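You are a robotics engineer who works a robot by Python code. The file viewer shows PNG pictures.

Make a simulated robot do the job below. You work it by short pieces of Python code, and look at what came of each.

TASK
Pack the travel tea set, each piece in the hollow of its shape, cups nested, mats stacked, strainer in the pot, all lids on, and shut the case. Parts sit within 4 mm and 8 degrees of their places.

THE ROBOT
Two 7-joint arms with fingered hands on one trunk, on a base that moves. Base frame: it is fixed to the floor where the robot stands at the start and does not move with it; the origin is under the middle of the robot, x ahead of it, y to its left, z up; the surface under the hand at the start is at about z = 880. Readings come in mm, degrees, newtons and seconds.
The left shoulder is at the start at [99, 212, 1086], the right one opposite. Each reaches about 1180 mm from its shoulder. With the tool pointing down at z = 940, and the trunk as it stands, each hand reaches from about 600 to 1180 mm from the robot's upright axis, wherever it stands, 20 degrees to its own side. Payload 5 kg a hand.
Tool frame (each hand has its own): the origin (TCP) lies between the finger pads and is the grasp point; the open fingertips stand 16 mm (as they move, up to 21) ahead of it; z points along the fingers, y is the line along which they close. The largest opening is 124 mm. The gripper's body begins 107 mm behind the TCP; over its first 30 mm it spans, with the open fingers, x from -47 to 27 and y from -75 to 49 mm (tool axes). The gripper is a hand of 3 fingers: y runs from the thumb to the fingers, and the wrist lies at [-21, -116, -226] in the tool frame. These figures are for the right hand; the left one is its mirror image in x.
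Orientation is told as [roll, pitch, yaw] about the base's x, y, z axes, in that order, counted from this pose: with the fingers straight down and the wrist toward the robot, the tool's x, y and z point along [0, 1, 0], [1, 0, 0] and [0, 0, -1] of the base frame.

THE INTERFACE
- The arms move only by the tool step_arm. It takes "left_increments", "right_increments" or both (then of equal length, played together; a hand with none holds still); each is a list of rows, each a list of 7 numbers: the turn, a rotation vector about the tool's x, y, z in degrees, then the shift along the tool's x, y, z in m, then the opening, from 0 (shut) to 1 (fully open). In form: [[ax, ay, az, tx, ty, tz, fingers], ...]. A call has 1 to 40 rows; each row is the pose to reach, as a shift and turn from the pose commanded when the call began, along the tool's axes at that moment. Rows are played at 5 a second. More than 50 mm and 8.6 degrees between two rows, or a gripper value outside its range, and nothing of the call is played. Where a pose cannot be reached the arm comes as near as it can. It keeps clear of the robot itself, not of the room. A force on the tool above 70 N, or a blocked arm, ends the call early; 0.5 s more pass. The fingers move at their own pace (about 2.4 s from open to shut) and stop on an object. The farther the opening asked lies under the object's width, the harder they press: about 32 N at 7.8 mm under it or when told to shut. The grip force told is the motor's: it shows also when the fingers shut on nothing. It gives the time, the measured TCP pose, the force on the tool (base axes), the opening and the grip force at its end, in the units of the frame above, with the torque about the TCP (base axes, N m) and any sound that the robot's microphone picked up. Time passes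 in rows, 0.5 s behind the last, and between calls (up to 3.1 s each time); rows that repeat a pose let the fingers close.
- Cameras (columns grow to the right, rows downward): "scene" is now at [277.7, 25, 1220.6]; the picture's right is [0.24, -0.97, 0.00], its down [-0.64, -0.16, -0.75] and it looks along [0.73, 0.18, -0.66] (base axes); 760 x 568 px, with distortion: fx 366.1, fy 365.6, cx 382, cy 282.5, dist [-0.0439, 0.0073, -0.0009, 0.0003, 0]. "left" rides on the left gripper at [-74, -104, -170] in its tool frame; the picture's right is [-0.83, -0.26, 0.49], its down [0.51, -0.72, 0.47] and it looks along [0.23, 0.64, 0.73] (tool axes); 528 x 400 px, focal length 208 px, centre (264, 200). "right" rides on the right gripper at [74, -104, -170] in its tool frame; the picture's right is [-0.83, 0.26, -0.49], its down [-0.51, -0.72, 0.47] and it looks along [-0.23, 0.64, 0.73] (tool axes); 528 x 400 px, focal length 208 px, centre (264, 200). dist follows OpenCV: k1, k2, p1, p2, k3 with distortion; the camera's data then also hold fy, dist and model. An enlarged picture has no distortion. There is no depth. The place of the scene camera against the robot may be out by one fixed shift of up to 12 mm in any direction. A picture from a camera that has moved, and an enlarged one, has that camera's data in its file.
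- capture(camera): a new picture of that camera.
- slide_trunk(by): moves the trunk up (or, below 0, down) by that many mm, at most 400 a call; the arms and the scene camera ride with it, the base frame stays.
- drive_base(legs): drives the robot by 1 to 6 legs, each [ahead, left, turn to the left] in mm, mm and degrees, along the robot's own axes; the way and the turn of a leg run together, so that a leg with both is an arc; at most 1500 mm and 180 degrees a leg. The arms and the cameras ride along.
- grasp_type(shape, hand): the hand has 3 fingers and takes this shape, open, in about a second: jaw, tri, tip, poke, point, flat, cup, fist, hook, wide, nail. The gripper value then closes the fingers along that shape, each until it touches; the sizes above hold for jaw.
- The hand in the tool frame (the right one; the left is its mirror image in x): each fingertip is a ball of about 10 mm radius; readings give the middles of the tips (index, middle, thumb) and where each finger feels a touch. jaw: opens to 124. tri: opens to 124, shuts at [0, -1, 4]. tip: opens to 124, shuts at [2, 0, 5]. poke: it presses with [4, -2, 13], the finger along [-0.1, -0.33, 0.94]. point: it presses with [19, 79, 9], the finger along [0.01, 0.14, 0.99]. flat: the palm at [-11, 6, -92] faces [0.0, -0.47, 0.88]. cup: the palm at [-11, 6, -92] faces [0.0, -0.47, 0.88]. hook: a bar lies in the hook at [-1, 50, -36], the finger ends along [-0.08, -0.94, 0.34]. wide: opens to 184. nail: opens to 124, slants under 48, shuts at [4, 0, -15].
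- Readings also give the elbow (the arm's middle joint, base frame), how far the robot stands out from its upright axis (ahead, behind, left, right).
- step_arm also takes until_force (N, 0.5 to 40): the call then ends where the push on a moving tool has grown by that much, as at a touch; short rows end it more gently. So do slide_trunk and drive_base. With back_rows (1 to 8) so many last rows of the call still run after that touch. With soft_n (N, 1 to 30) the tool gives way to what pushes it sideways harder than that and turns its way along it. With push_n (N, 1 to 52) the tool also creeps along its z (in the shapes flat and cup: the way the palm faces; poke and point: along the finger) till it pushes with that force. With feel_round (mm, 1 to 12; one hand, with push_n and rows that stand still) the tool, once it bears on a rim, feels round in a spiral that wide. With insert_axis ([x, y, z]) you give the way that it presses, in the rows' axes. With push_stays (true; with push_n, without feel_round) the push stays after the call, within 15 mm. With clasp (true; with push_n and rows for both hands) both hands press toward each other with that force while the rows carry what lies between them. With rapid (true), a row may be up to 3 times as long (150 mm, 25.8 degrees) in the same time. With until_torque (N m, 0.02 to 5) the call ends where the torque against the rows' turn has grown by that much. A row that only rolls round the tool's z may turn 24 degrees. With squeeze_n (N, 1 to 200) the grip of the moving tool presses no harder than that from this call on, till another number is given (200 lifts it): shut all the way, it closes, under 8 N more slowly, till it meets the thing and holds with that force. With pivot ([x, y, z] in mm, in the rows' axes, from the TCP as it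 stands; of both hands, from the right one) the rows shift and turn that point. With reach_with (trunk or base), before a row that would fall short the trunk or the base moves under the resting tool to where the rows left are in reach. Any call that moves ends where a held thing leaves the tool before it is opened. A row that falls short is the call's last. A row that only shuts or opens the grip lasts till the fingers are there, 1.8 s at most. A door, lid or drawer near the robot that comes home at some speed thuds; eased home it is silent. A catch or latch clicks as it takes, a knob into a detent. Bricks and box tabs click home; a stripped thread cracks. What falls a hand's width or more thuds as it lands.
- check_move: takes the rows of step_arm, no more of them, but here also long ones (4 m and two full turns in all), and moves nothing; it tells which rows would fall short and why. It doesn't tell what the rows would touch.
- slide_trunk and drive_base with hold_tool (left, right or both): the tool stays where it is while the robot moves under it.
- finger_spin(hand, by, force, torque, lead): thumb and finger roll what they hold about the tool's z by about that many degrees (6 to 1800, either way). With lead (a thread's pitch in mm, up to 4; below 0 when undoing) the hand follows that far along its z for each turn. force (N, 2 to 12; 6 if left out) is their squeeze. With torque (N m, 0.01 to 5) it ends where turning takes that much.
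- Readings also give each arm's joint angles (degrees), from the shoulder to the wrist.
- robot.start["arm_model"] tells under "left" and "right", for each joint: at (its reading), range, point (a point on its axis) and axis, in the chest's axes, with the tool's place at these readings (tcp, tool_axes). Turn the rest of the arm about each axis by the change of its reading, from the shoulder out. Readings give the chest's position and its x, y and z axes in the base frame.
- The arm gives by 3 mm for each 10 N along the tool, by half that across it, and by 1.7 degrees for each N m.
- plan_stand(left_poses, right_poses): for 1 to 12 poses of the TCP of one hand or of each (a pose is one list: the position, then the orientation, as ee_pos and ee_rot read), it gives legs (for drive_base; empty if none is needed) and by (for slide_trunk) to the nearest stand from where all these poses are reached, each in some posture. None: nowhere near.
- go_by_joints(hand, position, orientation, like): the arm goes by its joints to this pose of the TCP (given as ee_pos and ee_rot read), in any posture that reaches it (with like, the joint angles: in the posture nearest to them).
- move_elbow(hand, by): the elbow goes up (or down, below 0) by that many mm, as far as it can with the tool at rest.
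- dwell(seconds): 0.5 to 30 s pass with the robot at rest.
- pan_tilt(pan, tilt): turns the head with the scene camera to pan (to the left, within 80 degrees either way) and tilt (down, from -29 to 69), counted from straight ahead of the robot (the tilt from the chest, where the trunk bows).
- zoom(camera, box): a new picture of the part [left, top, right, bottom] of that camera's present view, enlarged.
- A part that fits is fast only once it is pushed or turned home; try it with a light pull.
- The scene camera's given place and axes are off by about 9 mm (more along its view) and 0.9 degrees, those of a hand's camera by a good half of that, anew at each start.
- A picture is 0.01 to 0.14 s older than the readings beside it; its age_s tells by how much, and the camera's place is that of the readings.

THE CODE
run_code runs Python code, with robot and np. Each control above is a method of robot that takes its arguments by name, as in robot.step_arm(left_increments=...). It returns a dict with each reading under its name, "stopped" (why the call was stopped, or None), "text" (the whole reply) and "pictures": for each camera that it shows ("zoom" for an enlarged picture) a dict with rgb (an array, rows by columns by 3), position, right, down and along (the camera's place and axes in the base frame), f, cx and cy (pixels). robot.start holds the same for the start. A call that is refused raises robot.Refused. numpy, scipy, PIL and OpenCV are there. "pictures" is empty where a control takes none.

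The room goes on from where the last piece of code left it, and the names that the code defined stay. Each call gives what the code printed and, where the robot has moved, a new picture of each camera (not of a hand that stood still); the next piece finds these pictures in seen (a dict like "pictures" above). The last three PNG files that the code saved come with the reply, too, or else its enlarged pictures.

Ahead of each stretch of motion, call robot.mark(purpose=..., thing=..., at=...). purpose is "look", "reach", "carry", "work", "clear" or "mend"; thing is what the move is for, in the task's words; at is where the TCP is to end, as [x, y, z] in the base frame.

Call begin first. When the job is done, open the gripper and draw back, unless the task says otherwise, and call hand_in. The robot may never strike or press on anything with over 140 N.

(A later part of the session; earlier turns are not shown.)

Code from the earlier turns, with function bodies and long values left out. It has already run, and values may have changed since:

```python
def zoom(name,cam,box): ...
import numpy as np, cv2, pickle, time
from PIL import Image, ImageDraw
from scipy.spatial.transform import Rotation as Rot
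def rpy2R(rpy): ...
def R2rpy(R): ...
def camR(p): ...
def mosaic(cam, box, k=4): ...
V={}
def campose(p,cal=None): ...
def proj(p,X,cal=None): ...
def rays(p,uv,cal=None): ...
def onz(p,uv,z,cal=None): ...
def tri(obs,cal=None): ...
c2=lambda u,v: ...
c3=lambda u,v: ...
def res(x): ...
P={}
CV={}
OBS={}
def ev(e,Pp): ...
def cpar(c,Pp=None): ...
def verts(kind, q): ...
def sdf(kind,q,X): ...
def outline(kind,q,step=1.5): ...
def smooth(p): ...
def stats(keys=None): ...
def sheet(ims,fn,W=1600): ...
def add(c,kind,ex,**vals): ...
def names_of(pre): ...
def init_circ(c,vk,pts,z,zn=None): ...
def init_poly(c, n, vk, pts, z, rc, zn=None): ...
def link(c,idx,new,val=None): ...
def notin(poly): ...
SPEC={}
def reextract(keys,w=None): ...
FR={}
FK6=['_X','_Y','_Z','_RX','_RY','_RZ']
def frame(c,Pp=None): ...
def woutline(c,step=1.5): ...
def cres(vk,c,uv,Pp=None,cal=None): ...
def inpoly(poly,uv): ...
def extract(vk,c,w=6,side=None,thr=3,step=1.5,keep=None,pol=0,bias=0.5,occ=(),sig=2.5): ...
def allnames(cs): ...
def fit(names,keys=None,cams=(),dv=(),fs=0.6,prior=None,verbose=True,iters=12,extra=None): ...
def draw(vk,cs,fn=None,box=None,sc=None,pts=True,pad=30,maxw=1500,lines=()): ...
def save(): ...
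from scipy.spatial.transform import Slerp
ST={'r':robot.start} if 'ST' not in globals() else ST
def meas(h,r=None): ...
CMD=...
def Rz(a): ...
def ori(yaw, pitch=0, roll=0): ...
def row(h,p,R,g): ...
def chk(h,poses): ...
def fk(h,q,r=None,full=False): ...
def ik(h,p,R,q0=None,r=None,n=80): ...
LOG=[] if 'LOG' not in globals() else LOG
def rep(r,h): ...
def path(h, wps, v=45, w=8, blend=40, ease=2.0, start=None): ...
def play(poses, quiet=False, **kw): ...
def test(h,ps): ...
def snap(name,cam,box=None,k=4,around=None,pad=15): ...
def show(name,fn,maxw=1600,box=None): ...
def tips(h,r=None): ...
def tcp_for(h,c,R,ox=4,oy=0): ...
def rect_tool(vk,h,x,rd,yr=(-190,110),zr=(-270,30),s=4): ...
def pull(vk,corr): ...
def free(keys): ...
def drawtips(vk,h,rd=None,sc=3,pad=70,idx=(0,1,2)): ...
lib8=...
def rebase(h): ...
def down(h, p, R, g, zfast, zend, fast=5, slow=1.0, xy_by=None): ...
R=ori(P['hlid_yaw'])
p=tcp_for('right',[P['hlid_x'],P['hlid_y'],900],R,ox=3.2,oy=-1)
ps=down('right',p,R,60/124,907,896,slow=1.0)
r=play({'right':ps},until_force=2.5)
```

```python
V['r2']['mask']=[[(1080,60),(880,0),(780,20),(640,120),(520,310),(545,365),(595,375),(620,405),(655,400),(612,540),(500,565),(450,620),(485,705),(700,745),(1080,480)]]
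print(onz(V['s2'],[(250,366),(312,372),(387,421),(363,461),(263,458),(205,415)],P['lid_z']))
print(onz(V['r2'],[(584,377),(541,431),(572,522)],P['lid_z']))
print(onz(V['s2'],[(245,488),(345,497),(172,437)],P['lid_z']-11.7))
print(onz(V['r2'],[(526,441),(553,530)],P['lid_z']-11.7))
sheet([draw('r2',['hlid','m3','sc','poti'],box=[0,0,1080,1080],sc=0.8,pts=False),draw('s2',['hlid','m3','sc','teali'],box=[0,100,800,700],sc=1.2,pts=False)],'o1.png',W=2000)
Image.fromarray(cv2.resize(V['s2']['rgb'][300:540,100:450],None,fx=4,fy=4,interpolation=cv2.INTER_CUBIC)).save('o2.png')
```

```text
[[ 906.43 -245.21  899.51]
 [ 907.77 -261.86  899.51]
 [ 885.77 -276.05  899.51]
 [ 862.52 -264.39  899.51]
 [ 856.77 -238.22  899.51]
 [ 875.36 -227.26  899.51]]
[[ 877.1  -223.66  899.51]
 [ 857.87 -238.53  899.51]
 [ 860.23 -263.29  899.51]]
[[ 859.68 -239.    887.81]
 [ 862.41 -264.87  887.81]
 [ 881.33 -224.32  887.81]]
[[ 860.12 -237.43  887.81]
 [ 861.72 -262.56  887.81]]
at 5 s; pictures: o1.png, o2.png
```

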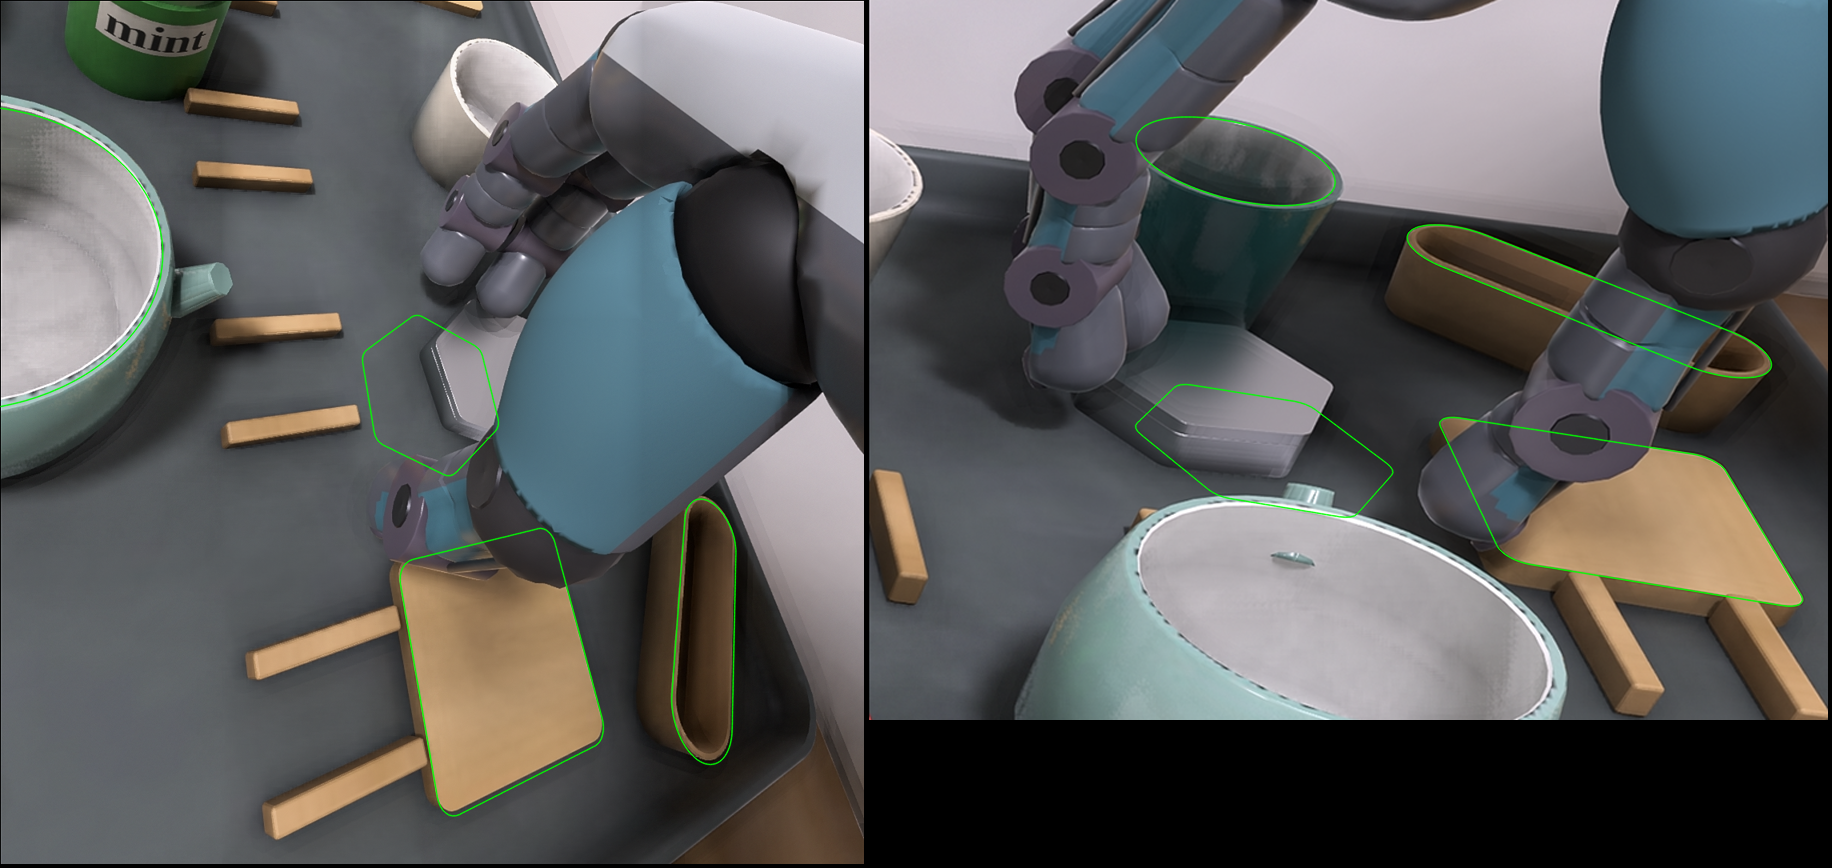

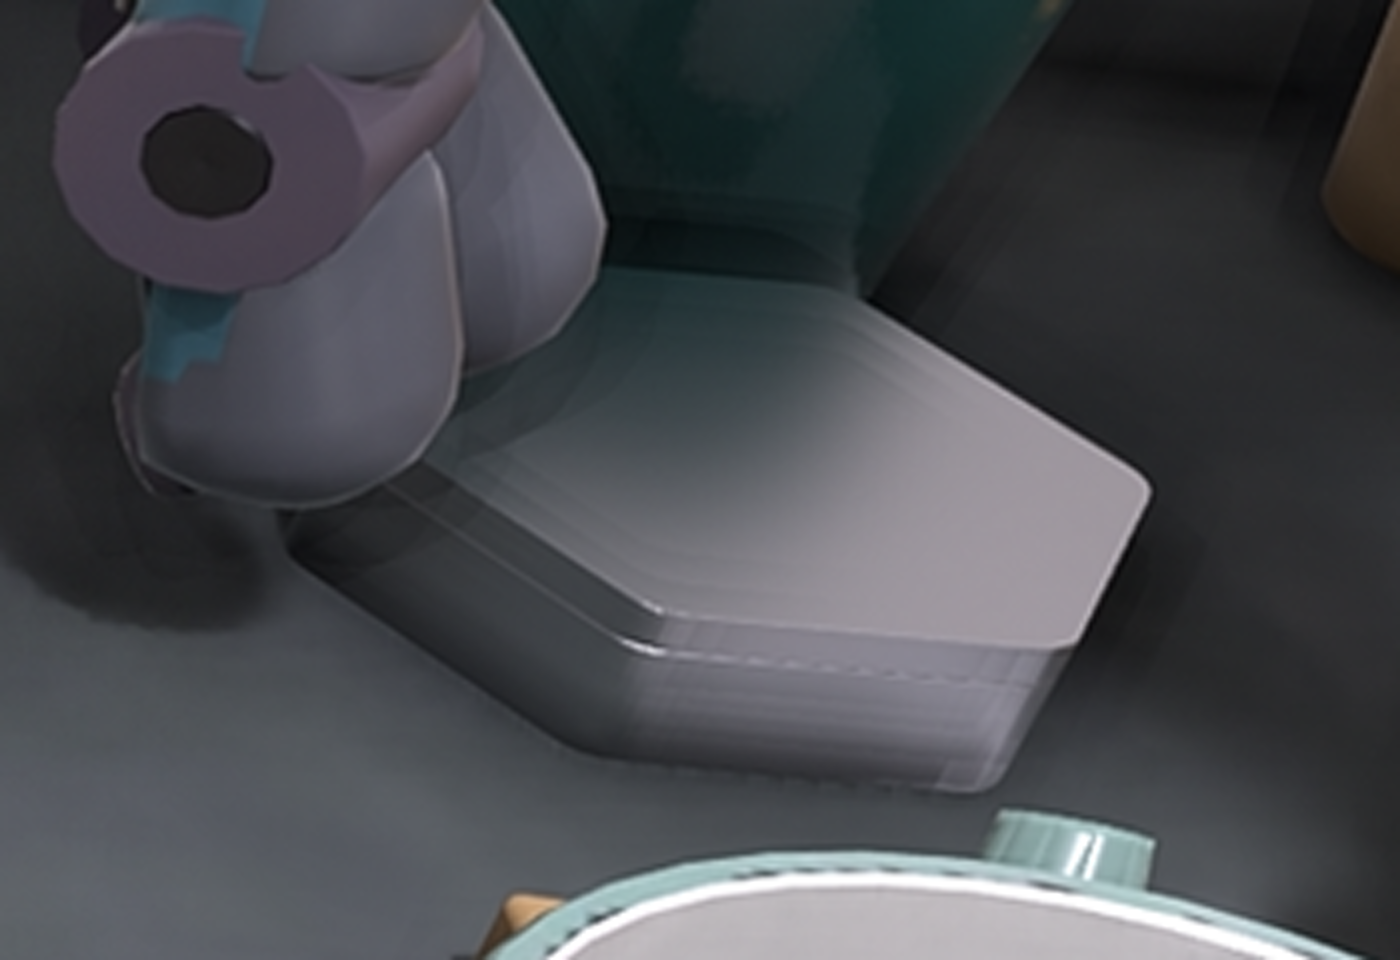

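```python
lib9 = r'''
SH={'hlid':('p6',[0,0,0,'hlid_a',0,'hlid_rc']),'slid':('p4',[0,0,0,'slid_a',0,'slid_rc']),'rlid':('circ',[0,0,0,'rlid_r']),
    'mat':('p4',[0,0,0,'mat_a',0,'mat_rc']),'hg':('p3',[0,0,0,'hg_a',0,'hg_rc']),'sc':('rect',[0,0,0,'sc_hx','sc_hy',0,'sc_hy-0.01']),
    'plid':('circ',[0,0,0,'plid_r']),'str':('circ',[0,0,0,'str_r']),'pot':('circ',[0,0,0,'poti_r']),
    'blue':('circ',[0,0,0,'blue_r-cup_w']),'red':('circ',[0,0,0,'red_r-cup_w']),'teal':('circ',[0,0,0,'teal_r-cup_w']),'grey':('circ',[0,0,0,'grey_r']),
    'ptin':('p6',[0,0,0,'ptin_a',0,'ptin_rc']),'ytin':('p4',[0,0,0,'ytin_a',0,'ytin_rc']),'gtin':('circ',[0,0,0,'gtin_r'])}
def inst(name,shape,x,y,z,yaw=0,rx=0,ry=0):
    k,e=SH[shape]; CV[name]=(k,list(e)); FR[name]=name
    for s,v in zip(FK6,(x,y,z,rx,ry,yaw)): P[name+s]=float(v)
    return name
def sub(name,parent,kind,ex): CV[name]=(kind,ex); FR[name]=FR[parent]; return name
def pose(name): return np.array([P[name+s] for s in FK6])
def locate(vk,specs,ws=(8,4,3),dvs=(1.5,1.5,1.5,.3,.3,.3),verbose=True):
    # pose of a view from things that have not moved
    ks={(vk,c):a for c,a in specs.items()}; SPEC.update(ks); V[vk]['dvs']=np.array(dvs)
    for w in ws: reextract(ks,w); fit([],ks,dv=[vk],verbose=False)
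    del V[vk]['dvs']
    if verbose: print('dv',vk,V[vk]['dv'],end=' '); stats(ks)
def track(name,specs,free=('_X','_Y','_RZ'),ws=(10,5,3),prior=None,verbose=True):
    # specs: {(view,curve): extraction options}
    SPEC.update(specs)
    for w in ws: reextract(specs,w); sd=fit([name+s for s in free],specs,prior=prior,verbose=False)
    if verbose: print(name,pose(name),'sd',dict(zip(free,sd.round(2).tolist())),end=' '); stats(specs)
'''
open('lib9.py','w').write(lib9); exec(lib9)
GPRIOR={'lid_z':(897.4,0.5)}
fit(free(OBS),cams=('scene','left','right'),dv=['r1','r0','l0'],prior=GPRIOR,verbose=2)
locate('r2',{'m3':{},'sc':{},'poti':dict(pol=-1)})
hand_s2=[(100,380),(215,430),(255,365),(240,240),(380,90),(300,0),(100,180)]; thumb_s2=[(455,505),(510,565),(660,470),(810,290),(620,280)]
locate('s2',{'m3':dict(occ=[thumb_s2]),'sc':dict(occ=[thumb_s2]),'poti':dict(pol=-1),'teali':dict(pol=-1,occ=[hand_s2])},dvs=(.5,.5,.5,.1,.1,.1))
X=onz(V['s2'],[(387,421),(363,461),(263,458),(312,372)],P['lid_z']); print(X)
inst('hl2','hlid',883,-250.7,P['lid_z'],64)
track('hl2',{('r2','hl2'):{},('s2','hl2'):dict(occ=[hand_s2],thr=2)})
sheet([draw('r2',['hl2'],sc=3),draw('s2',['hl2'],sc=3)],'o1.png')
print(tips('right'),P['tray_z'],P['mat_z'],P['lid_z'])
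```

```text
scene [ 11.62 -11.13   0.22  -0.01   0.69  -0.68] [1.51 0.64 1.12 0.02 0.12 0.1 ]
left [ 2.65 -2.9   1.06 -0.29 -0.4   0.15] [1.31 0.76 1.22 0.1  0.09 0.12]
right [ 0.11 -0.25  7.51 -0.13  0.25  0.58] [0.83 0.61 0.86 0.09 0.09 0.12]
dv r1 [-0.14  0.01  0.25  0.   -0.05  0.02]
dv r0 [ 0.14 -0.01 -0.18 -0.01  0.05 -0.01]
dv l0 [ 0.03 -0.03  0.01 -0.01 -0.01  0.  ]
dv r2 [ 0.35  0.88  0.35 -0.12 -0.03 -0.05] ('r2', 'm3') 98 med 0.00 mad 0.06 | ('r2', 'sc') 114 med -0.13 mad 0.17 | ('r2', 'poti') 65 med -0.03 mad 0.16 | 
dv s2 [-0.32  0.04 -0.05  0.02  0.01  0.04] ('s2', 'm3') 91 med -0.06 mad 0.10 | ('s2', 'sc') 73 med 0.16 mad 0.29 | ('s2', 'poti') 23 med -0.65 mad 1.49 | ('s2', 'teali') 39 med 2.49 mad 2.49 | 
[[ 885.77 -276.08  897.51]
 [ 862.51 -264.4   897.51]
 [ 856.79 -238.22  897.51]
 [ 907.82 -261.91  897.51]]
hl2 [ 883.29 -249.99  897.51    0.      0.     65.53] sd {'_X': 0.08, '_Y': 0.07, '_RZ': 0.45} ('r2', 'hl2') 40 med 0.52 mad 0.65 | ('s2', 'hl2') 75 med -0.10 mad 0.35 | 
[[ 862.61 -213.62  909.04]
 [ 884.   -226.57  908.64]
 [ 826.57 -286.16  910.06]] 883.560777890052 891.555576191879 897.5138200736836
at 5 s; pictures: o1.png
```

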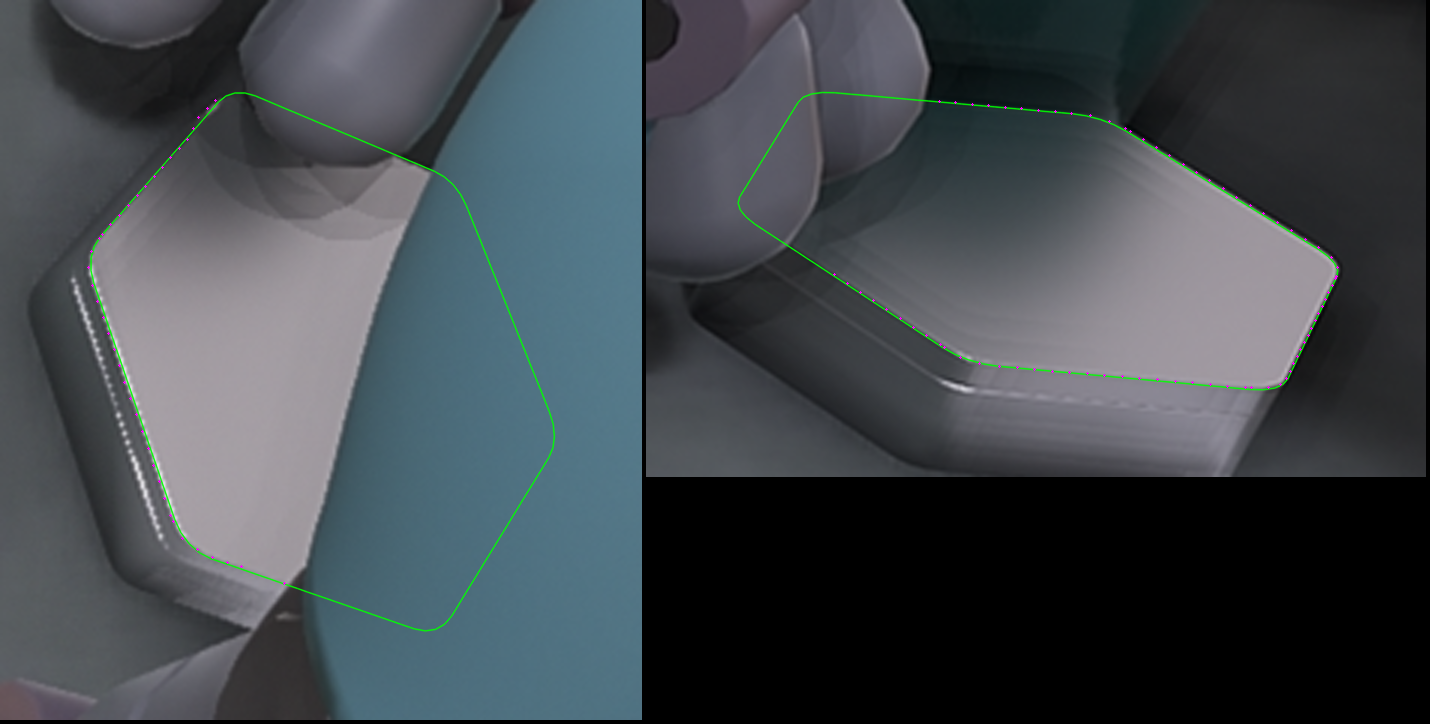

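```python
P['tray_z']=P['mat_z']-5.75; P['floor_z']=P['foam_z']-19.0
rebase('right'); CMD['right'][0]=np.array([848.7,-251.2,914.])
R=ori(65.5); p=tcp_for('right',[883.3,-250,902],R,ox=3.2,oy=-1); g=58/124
p0=CMD['right'][0]
ps=path('right',[(p0+[1,0,7],CMD['right'][1],g,5),(np.r_[p[:2],921],R,g,5),(np.r_[p[:2],907],R,g)],v=5,ease=1)
ps+=[(np.r_[p[:2],z],R,g) for z in np.arange(906,897,-1.0)]
robot.mark(purpose='mend',thing='hexagonal tin lid',at=list(p))
r=play({'right':ps},until_force=2.5)
```

```text
t=9.0 stop=stopped in row 19 (right hand): the force on the tool changed by as much as was asked; the commanded pose now lies on the row's line, as far along as the tool got | right pos [ 880.8 -247.4  902.5] rot [ 0.2  0.3 65.4] F [-0.4  0.7  1.6] T [ 0.02 -0.02  0.01] w 58.3 gf 0.0
    right_fingertips: [[8.1, 37.7, 5.0], [-15.9, 38.2, 5.5], [-0.2, -39.7, 3.0]]
    right_touch: [[15.0, 40.3, 16.5], -, -]
    right joints allow a turn about the tool's z of: [220.0, -120.0]
    stopped in row 19 (right hand): the force on the tool changed by as much as was asked; the commanded pose now lies on the row's line, as far along as the tool got
    off cmd [0. 0. 0.] [-0.19  0.31 -0.1 ]
at 9 s; pictures: scene, right
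```

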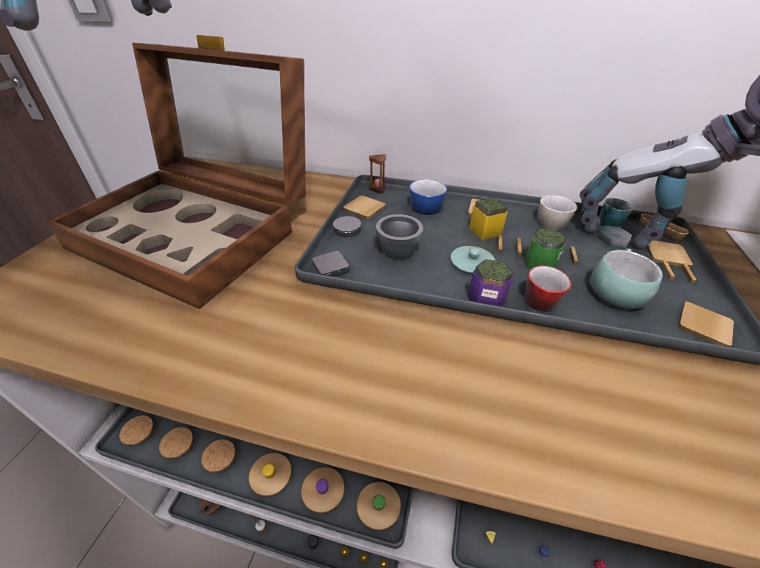

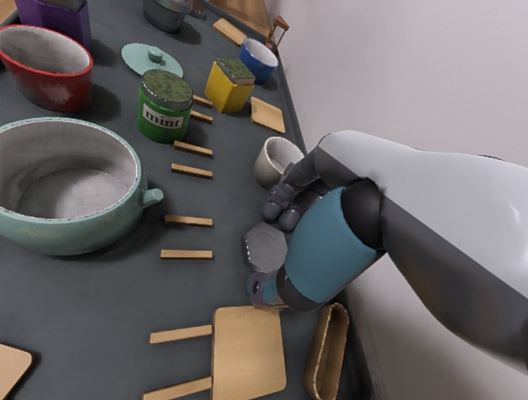

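```python
def grip(h,g,sq=None,n=1,**kw):
    if sq: kw['squeeze_n']=sq
    return play({h:[(CMD[h][0],CMD[h][1],g)]*n},**kw)
robot.mark(purpose='reach',thing='hexagonal tin lid',at=list(CMD['right'][0]))
r=grip('right',0.25,15)
snap('r3','right',[190,170,350,330],5); snap('s3','scene',[570,170,720,290],6)
show('r3','o1.png'); show('s3','o2.png')
```

```text
t=10.3 stop=None | right pos [ 880.9 -247.4  902.6] rot [ 0.2  0.5 65.4] F [ 0.3 -0.2  0.8] T [-0.02  0.03 -0.02] w 40.4 gf 15.7
    left_mean force: [0.08, -0.13, -0.14]
    right_mean force: [0.19, 0.15, 0.96]
    right_fingertips: [[9.2, 28.3, 5.7], [-16.0, 29.3, 4.5], [-0.4, -32.3, 2.2]]
    right_touch: [[8.8, 22.2, 6.0], [-11.8, 21.9, 4.6], [0.1, -24.1, 4.8]]
    right joints allow a turn about the tool's z of: [220.0, -120.0]
    off cmd [0.1 0.  0.1] [-0.37  0.39 -0.1 ]
o1.png scale 1
o2.png scale 1
at 10 s; pictures: scene, right, o1.png, o2.png
```

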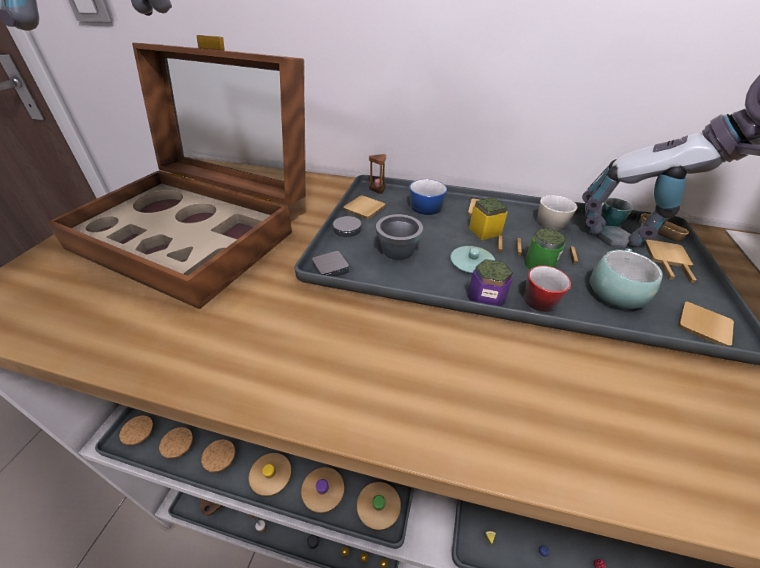

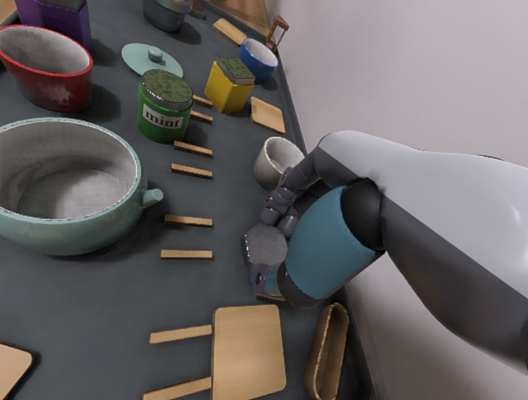

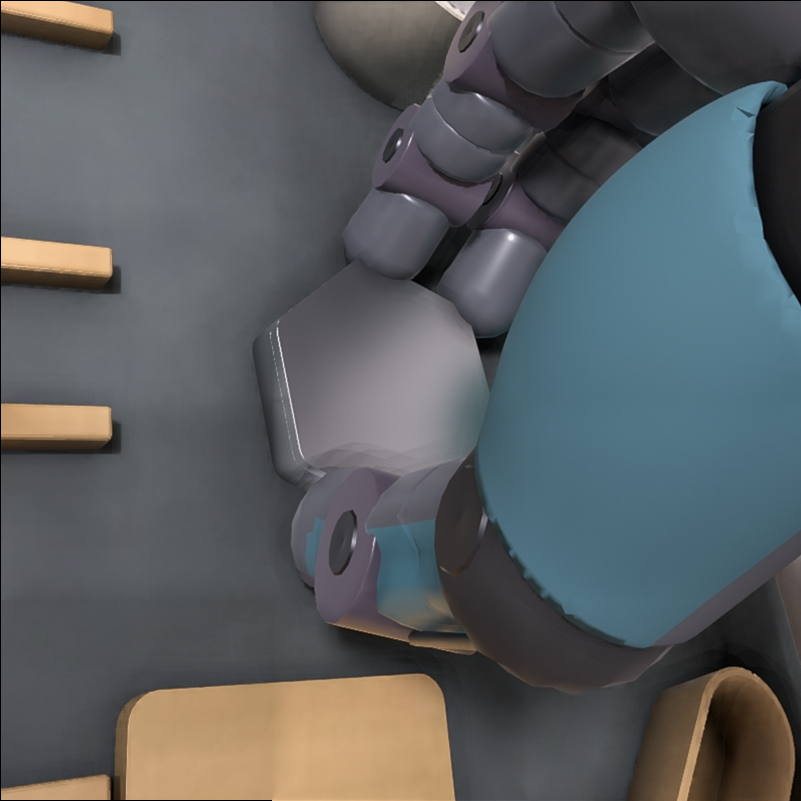

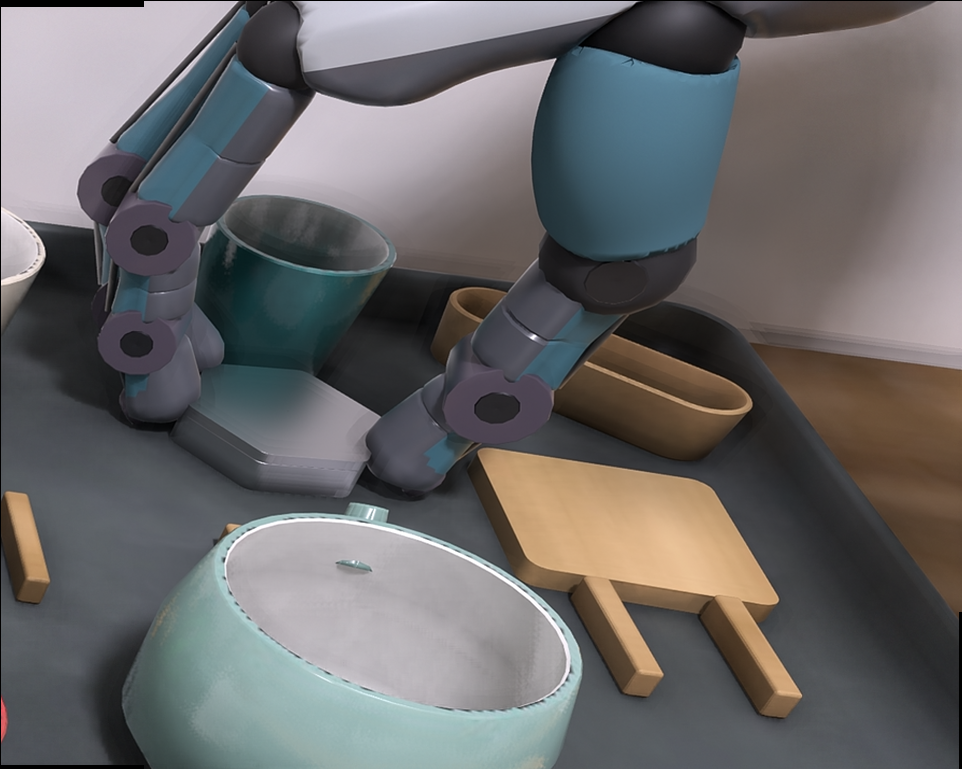

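```python
lib10 = r'''
HELD={}
def hold(h,name):
    p,R=meas(h); Ro,to=frame(name); HELD[h]=(R.T@Ro,R.T@(to-p))
def tcp_of(h,c,yaw,Ro=None):
    Rr,tr=HELD[h]; R=(Rz(yaw) if Ro is None else Ro)@Rr.T
    return np.array(c,float)-R@tr,R
def held_inst(h,name,shape):
    p,R=meas(h); Rr,tr=HELD[h]; e=Rot.from_matrix(R@Rr).as_euler('zyx',degrees=True)
    return inst(name,shape,*(p+R@tr),e[0],e[2],e[1])
def go(h,wps,purpose,thing,check=True,**kw):
    pk={k:kw.pop(k) for k in ('v','w','blend','ease') if k in kw}
    ps=path(h,wps,**pk)
    if check and not test(h,ps): return None
    robot.mark(purpose=purpose,thing=thing,at=[float(a) for a in wps[-1][0]])
    return play({h:ps},**kw)
'''
open('lib10.py','w').write(lib10); exec(lib10)
hold('right','hl2'); print(HELD['right'][1])
p,R=tcp_of('right',[P['ptin_x'],P['ptin_y'],P['tin_z']+6+11.7],P['ptin_yaw']+60); g=CMD['right'][2]
p0=CMD['right'][0]
r=go('right',[(np.r_[p0[:2],985],CMD['right'][1],g,35),(np.r_[p[:2],985],R,g,20),(p,R,g)],'carry','hexagonal tin lid',v=35,ease=3)
```

```text
[-3.27 -1.32  5.09]
14 rows: every row is in reach
t=12.0 stop=stopped in row 7 (right hand): the held thing left the tool; the commanded pose is now the measured one | right pos [ 849.8 -215.5  983.6] rot [-0.1  0.4 64.5] F [-0.1  0.8 -0.4] T [ 0.03 -0.01  0.03] w 29.4 gf 0.1
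    right_fingertips: [[9.5, 25.6, 4.6], [-15.6, 24.0, 3.8], [-0.2, -25.7, 3.2]]
    right joints allow a turn about the tool's z of: [210.0, -120.0]
    stopped in row 7 (right hand): the held thing left the tool; the commanded pose is now the measured one
    off cmd [0. 0. 0.] [-0.06 -0.31  5.93]
at 12 s; pictures: scene, right
```

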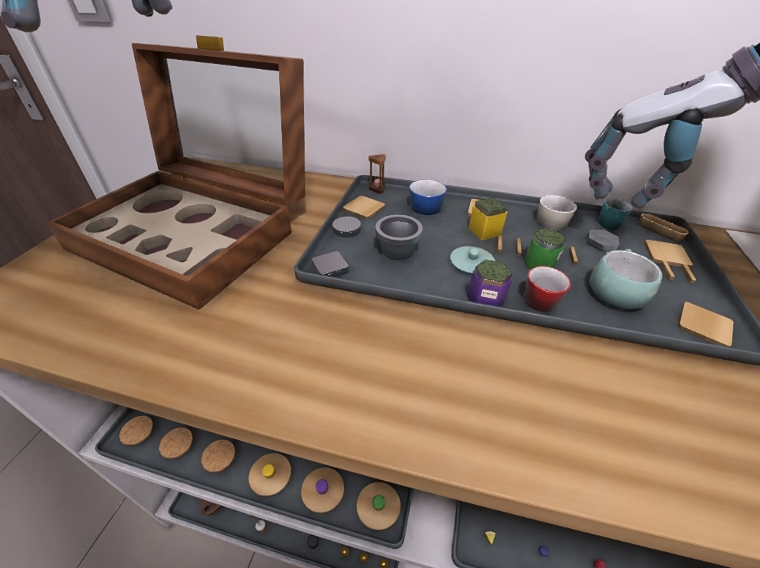

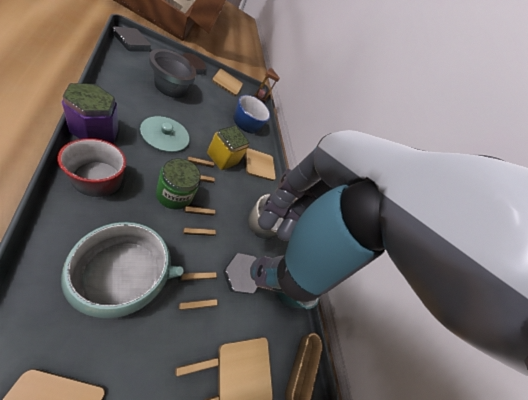

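```python
print(r['text'][-600:])
rebase('right')
snap('r4','right',[40,60,350,400],4); snap('s4','scene',[570,130,720,290],6)
show('r4','o1.png')
Image.fromarray(np.hstack([rect_tool('s4','right',9,ST['r'],yr=(-10,70),zr=(-50,30),s=10),rect_tool('s4','right',0,ST['r'],yr=(-70,10),zr=(-50,30),s=10)])).save('o2.png')
show('s4','o3.png')
```

```text
4.6], [-15.6, 24.0, 3.8], [-0.2, -25.7, 3.2]]
right_joint angles: [111.5, 42.0, -50.0, 82.4, 91.9, -85.6, -28.2]
right_elbow: [465.5, -511.1, 1015.4]
right joints allow a turn about the tool's z of: [210.0, -120.0]
trunk travel left (down, up): [-276.0, 287.0]
robot x, y, heading: [-0.2, 1.4, -0.1]
stands out: [908.0, 297.0, 718.0, 607.0]
chest position: [84.1, -1.4, 1099.4]
chest axes: [[0.8076, 0.0001, -0.5898], [0.0001, 1.0, 0.0003], [0.5898, -0.0003, 0.8076]]
head pan, tilt: [14.1, 41.1]
stopped in row 7 (right hand): the held thing left the tool; the commanded pose is now the measured one
o1.png scale 1
o3.png scale 1
at 12 s; pictures: o1.png, o2.png, o3.png
```

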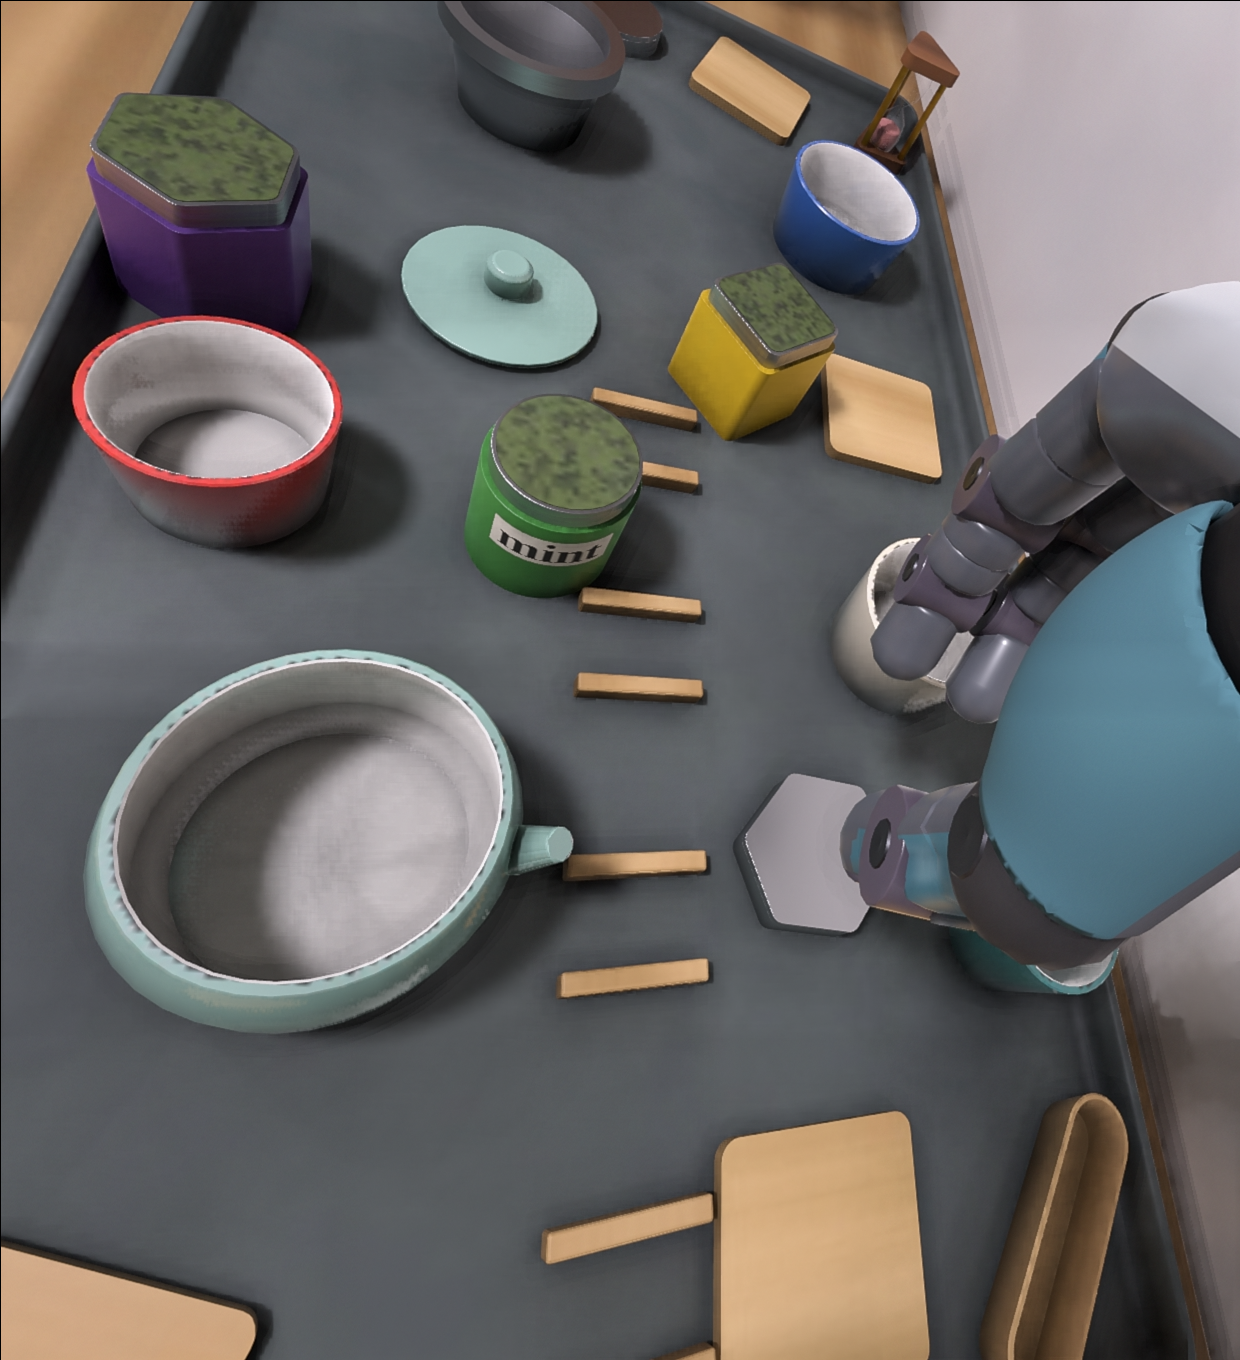

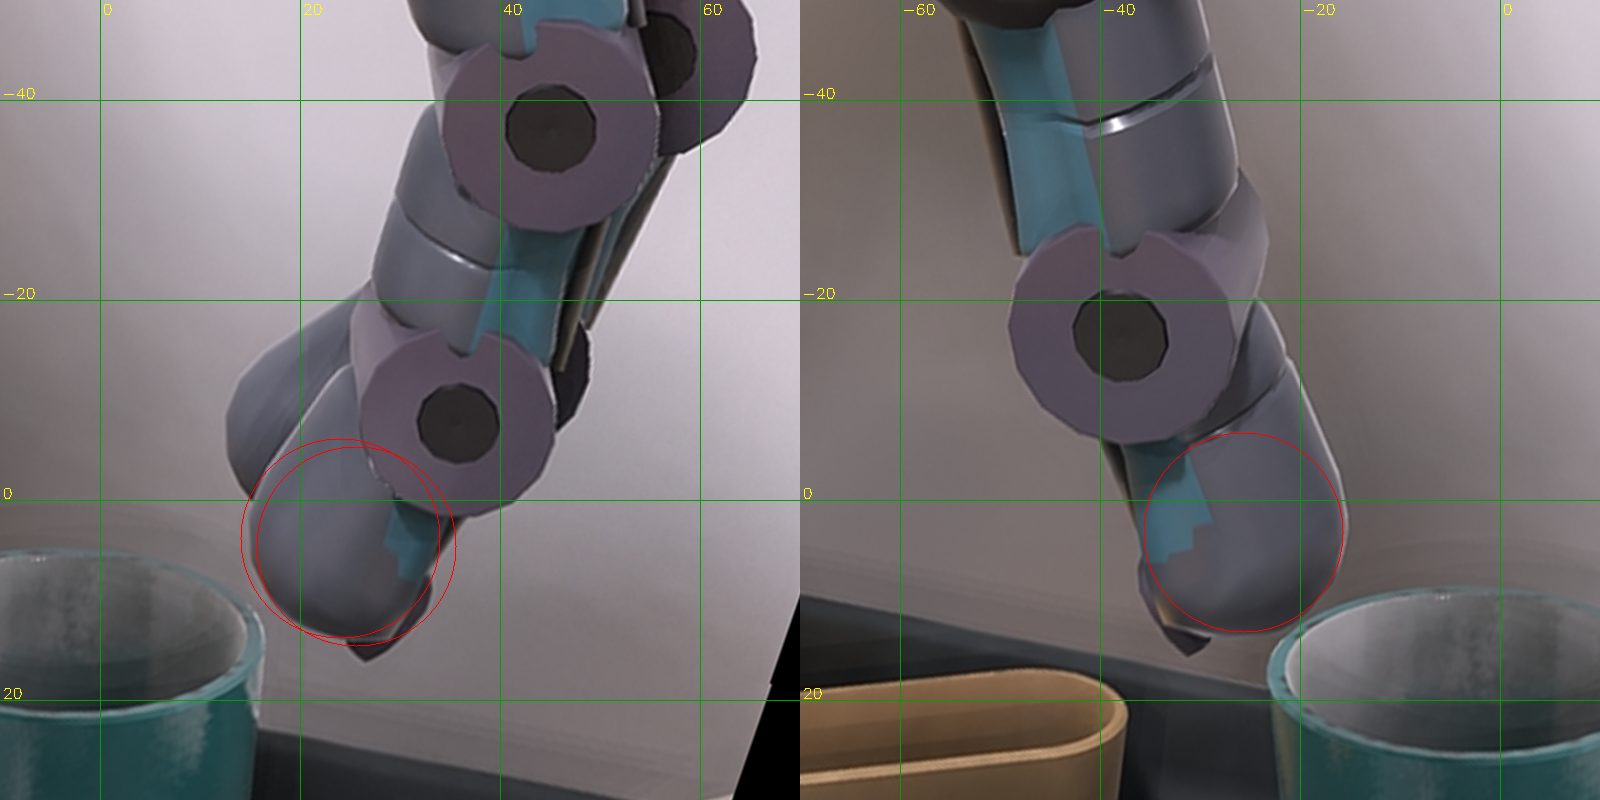

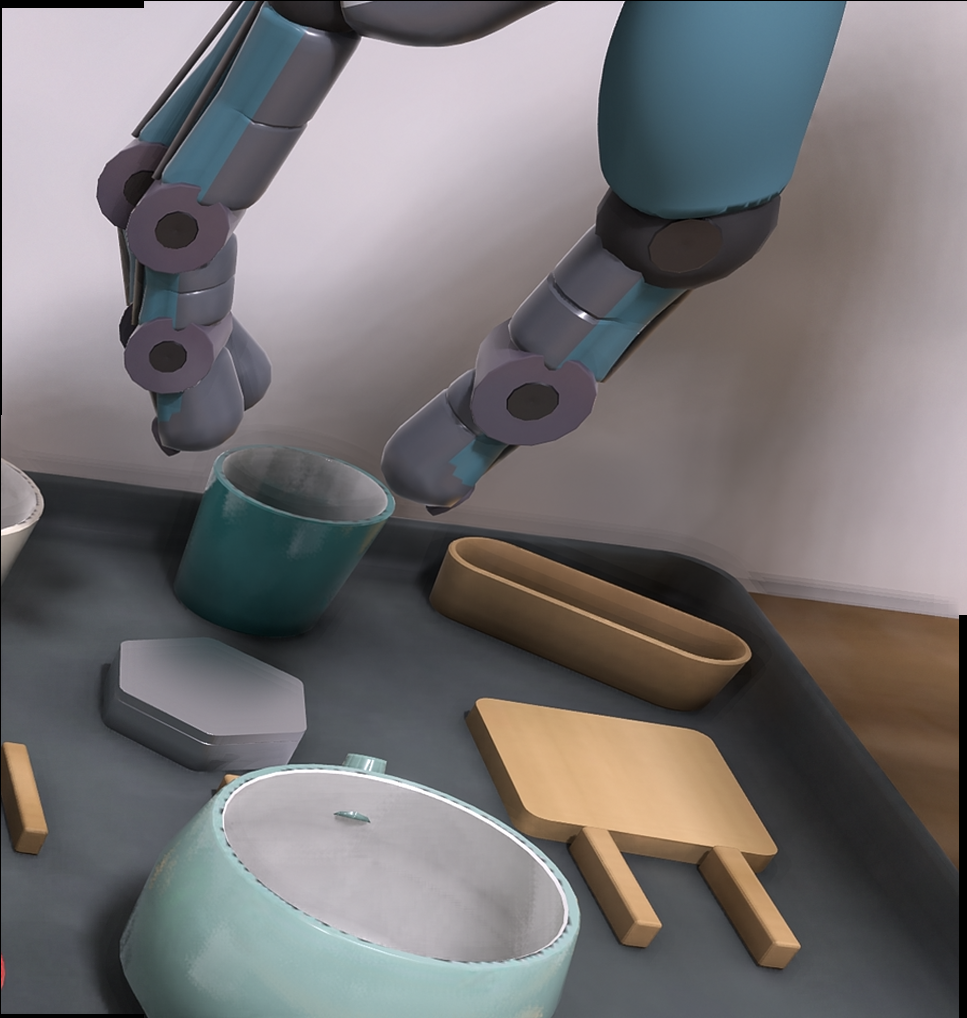

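```python
V['r4']['mask']=[[(1240,280),(1150,290),(980,440),(865,630),(900,685),(945,690),(960,725),(990,725),(975,780),(890,780),(835,830),(860,905),(1090,970),(1240,890)]]
st={c:{} for c in ['m3','m2','plid','sc','m4','m1','hg']}; st.update({c:dict(pol=-1) for c in ['poti','redi','bluei']})
locate('r4',st)
locate('s4',{'m3':{},'sc':{},'poti':dict(pol=-1),'teali':dict(pol=-1)},dvs=(.5,.5,.5,.1,.1,.1))
X=onz(V['r4'],[(792,774),(746,838),(776,922),(853,932)],P['lid_z']); print(X); m=(X[0]+X[3])/2
inst('hl3','hlid',m[0],m[1],P['lid_z'],90)
track('hl3',{('r4','hl3'):{},('s4','hl3'):{}},ws=(14,8,4,3))
sheet([draw('r4',['hl3'],sc=3),draw('s4',['hl3'],sc=3)],'o1.png')
robot.mark(purpose='mend',thing='hexagonal tin lid',at=list(CMD['right'][0]))
r=robot.grasp_type(shape='nail',hand='right'); ST['r']=r; LOG.append({a:b for a,b in r.items() if a!='pictures'}); rep(r,'right'); CMD['right'][2]=1
snap('s5','scene',[540,110,740,240],6); show('s5','o2.png')
```

```text
dv r4 [ 0.61  0.31 -0.45 -0.16 -0.02  0.01] ('r4', 'm3') 99 med -0.03 mad 0.05 | ('r4', 'm2') 148 med 0.10 mad 0.15 | ('r4', 'plid') 142 med 0.02 mad 0.12 | ('r4', 'sc') 97 med -0.31 mad 0.31 | ('r4', 'm4') 33 med 0.10 mad 0.10 | ('r4', 'm1') 148 med 0.21 mad 0.21 | ('r4', 'hg') 65 med -0.18 mad 0.20 | ('r4', 'poti') 132 med -0.45 mad 1.54 | ('r4', 'redi') 103 med 0.07 mad 0.18 | ('r4', 'bluei') 117 med 0.19 mad 0.29 | 
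dv s4 [-0.16  0.03  0.11  0.02  0.    0.02] ('s4', 'm3') 146 med -0.08 mad 0.10 | ('s4', 'sc') 122 med 0.35 mad 0.38 | ('s4', 'poti') 27 med -0.47 mad 1.55 | ('s4', 'teali') 58 med 0.14 mad 0.25 | 
[[ 856.63 -202.69  897.51]
 [ 839.73 -222.74  897.51]
 [ 848.07 -247.4   897.51]
 [ 873.54 -252.13  897.51]]
hl3 [ 865.25 -227.32  897.51    0.      0.     79.61] sd {'_X': 0.07, '_Y': 0.06, '_RZ': 0.4} ('r4', 'hl3') 81 med -0.03 mad 0.11 | ('s4', 'hl3') 108 med -0.29 mad 0.29 | 
t=12.9 stop=None | right pos [ 850.5 -217.3  984.3] rot [-0.2  0.4 64.5] F [-0.9  0.1  0.1] T [-0.01 -0.02  0.  ] w 114.6 gf 0.1
    right_fingertips: [[1.4, 69.1, 3.4], [-12.8, -4.3, -52.8], [0.4, -71.5, 2.4]]
o2.png scale 1
at 13 s; pictures: scene, right, o1.png, o2.png
```

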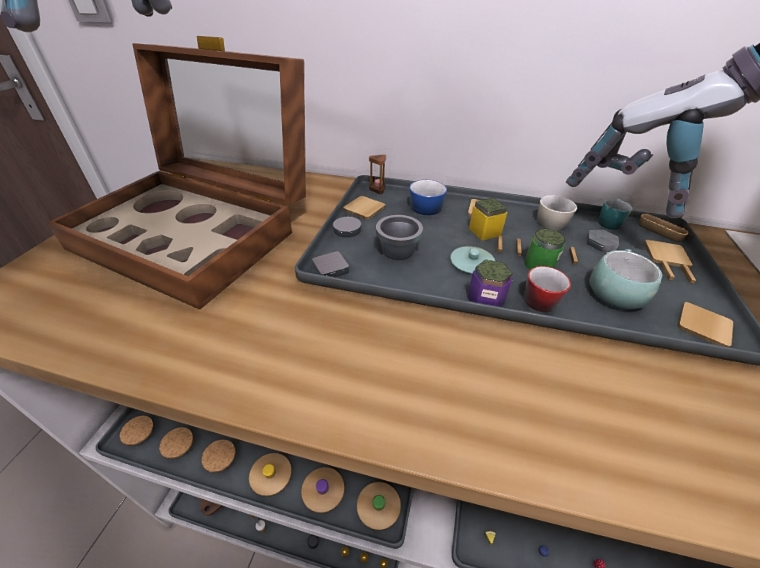

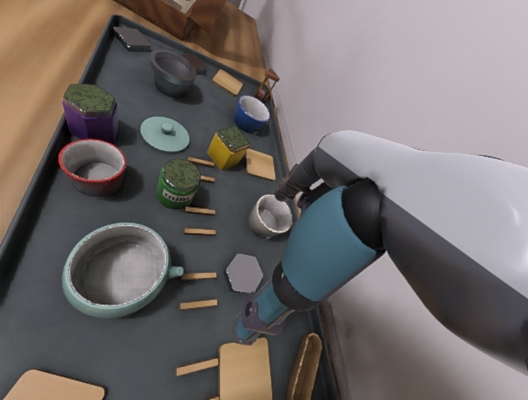

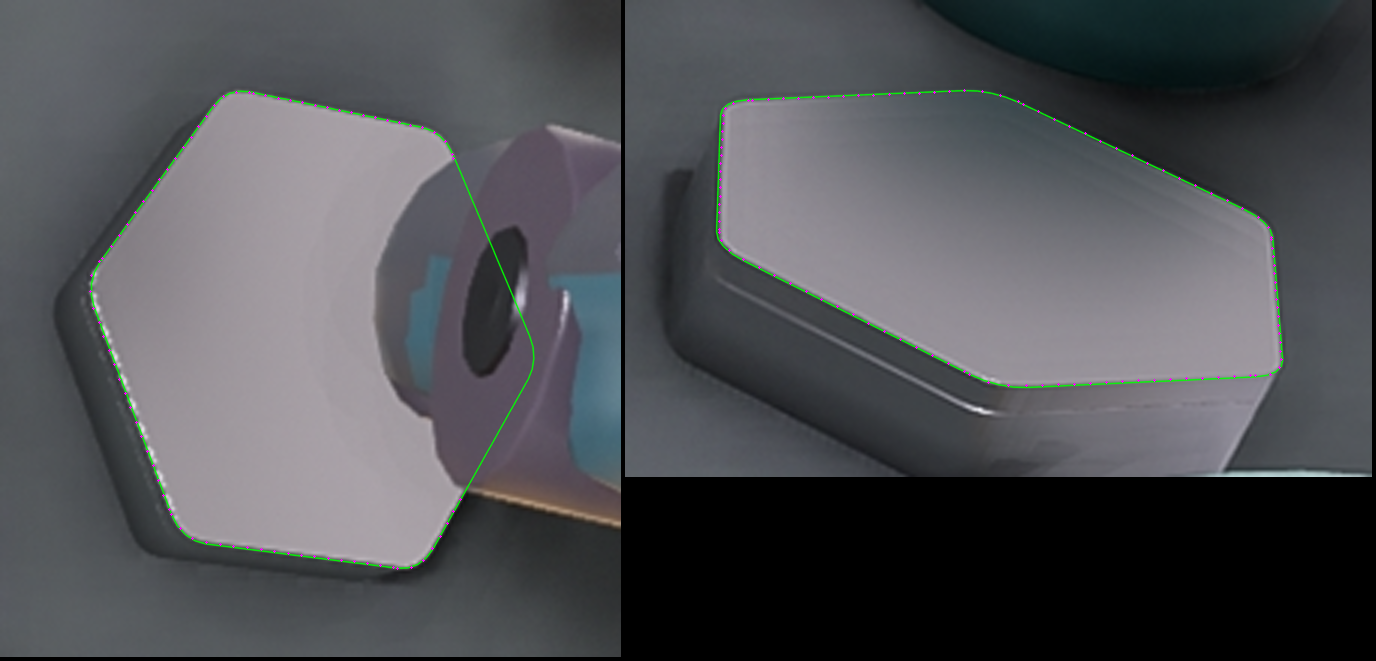

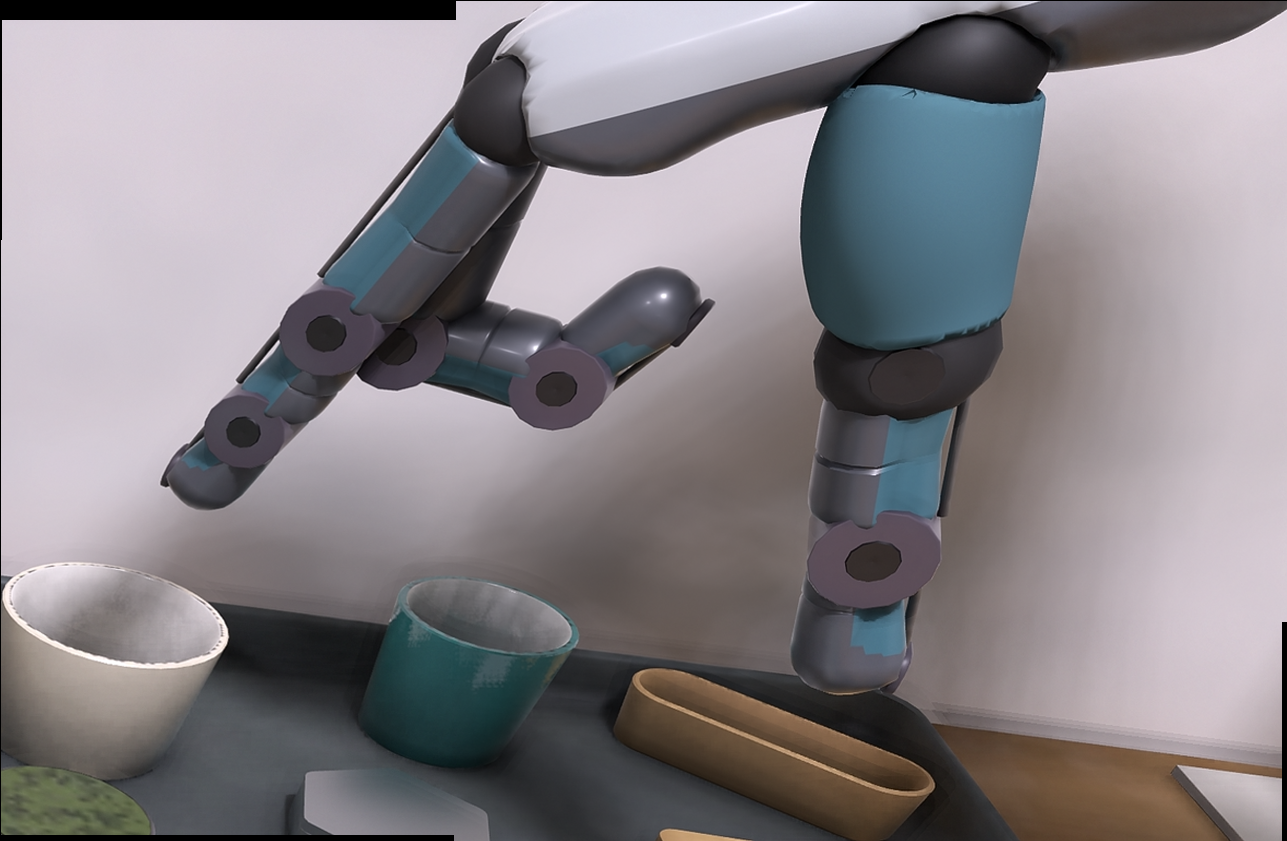

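```python
rebase('right')
R=ori(79.6); p=tcp_for('right',[865.25,-227.3,935],R,ox=-1,oy=0)
ps=path('right',[(p+[0,0,15],R,46/124,10),(p,R,46/124)],v=10,ease=2)
robot.mark(purpose='mend',thing='hexagonal tin lid',at=list(p)); r=play({'right':ps})
snap('s6','scene',[560,140,700,245],6)
def prof(vk,h,xs=(1,0),yr=75,zr=(-60,30),s=8):
    return np.hstack([rect_tool(vk,h,xs[1],ST['r'],yr=(-yr,0),zr=zr,s=s),rect_tool(vk,h,xs[0],ST['r'],yr=(0,yr),zr=zr,s=s)])
Image.fromarray(prof('s6','right')).save('o1.png')
```

```text
t=15.1 stop=None | right pos [ 866.3 -227.   937.1] rot [-0.3  0.1 79.7] F [ 0.   1.5 -0.4] T [-0.04  0.   -0.02] w 46.6 gf 0.1
    right_fingertips: [[2.3, 33.2, -14.1], [-13.1, -4.4, -56.8], [3.2, -33.2, -16.0]]
    right joints allow a turn about the tool's z of: [230.0, -110.0]
    off cmd [0.07 0.48 2.1 ] [-0.15 -0.28  0.1 ]
at 15 s; pictures: scene, right, o1.png
```

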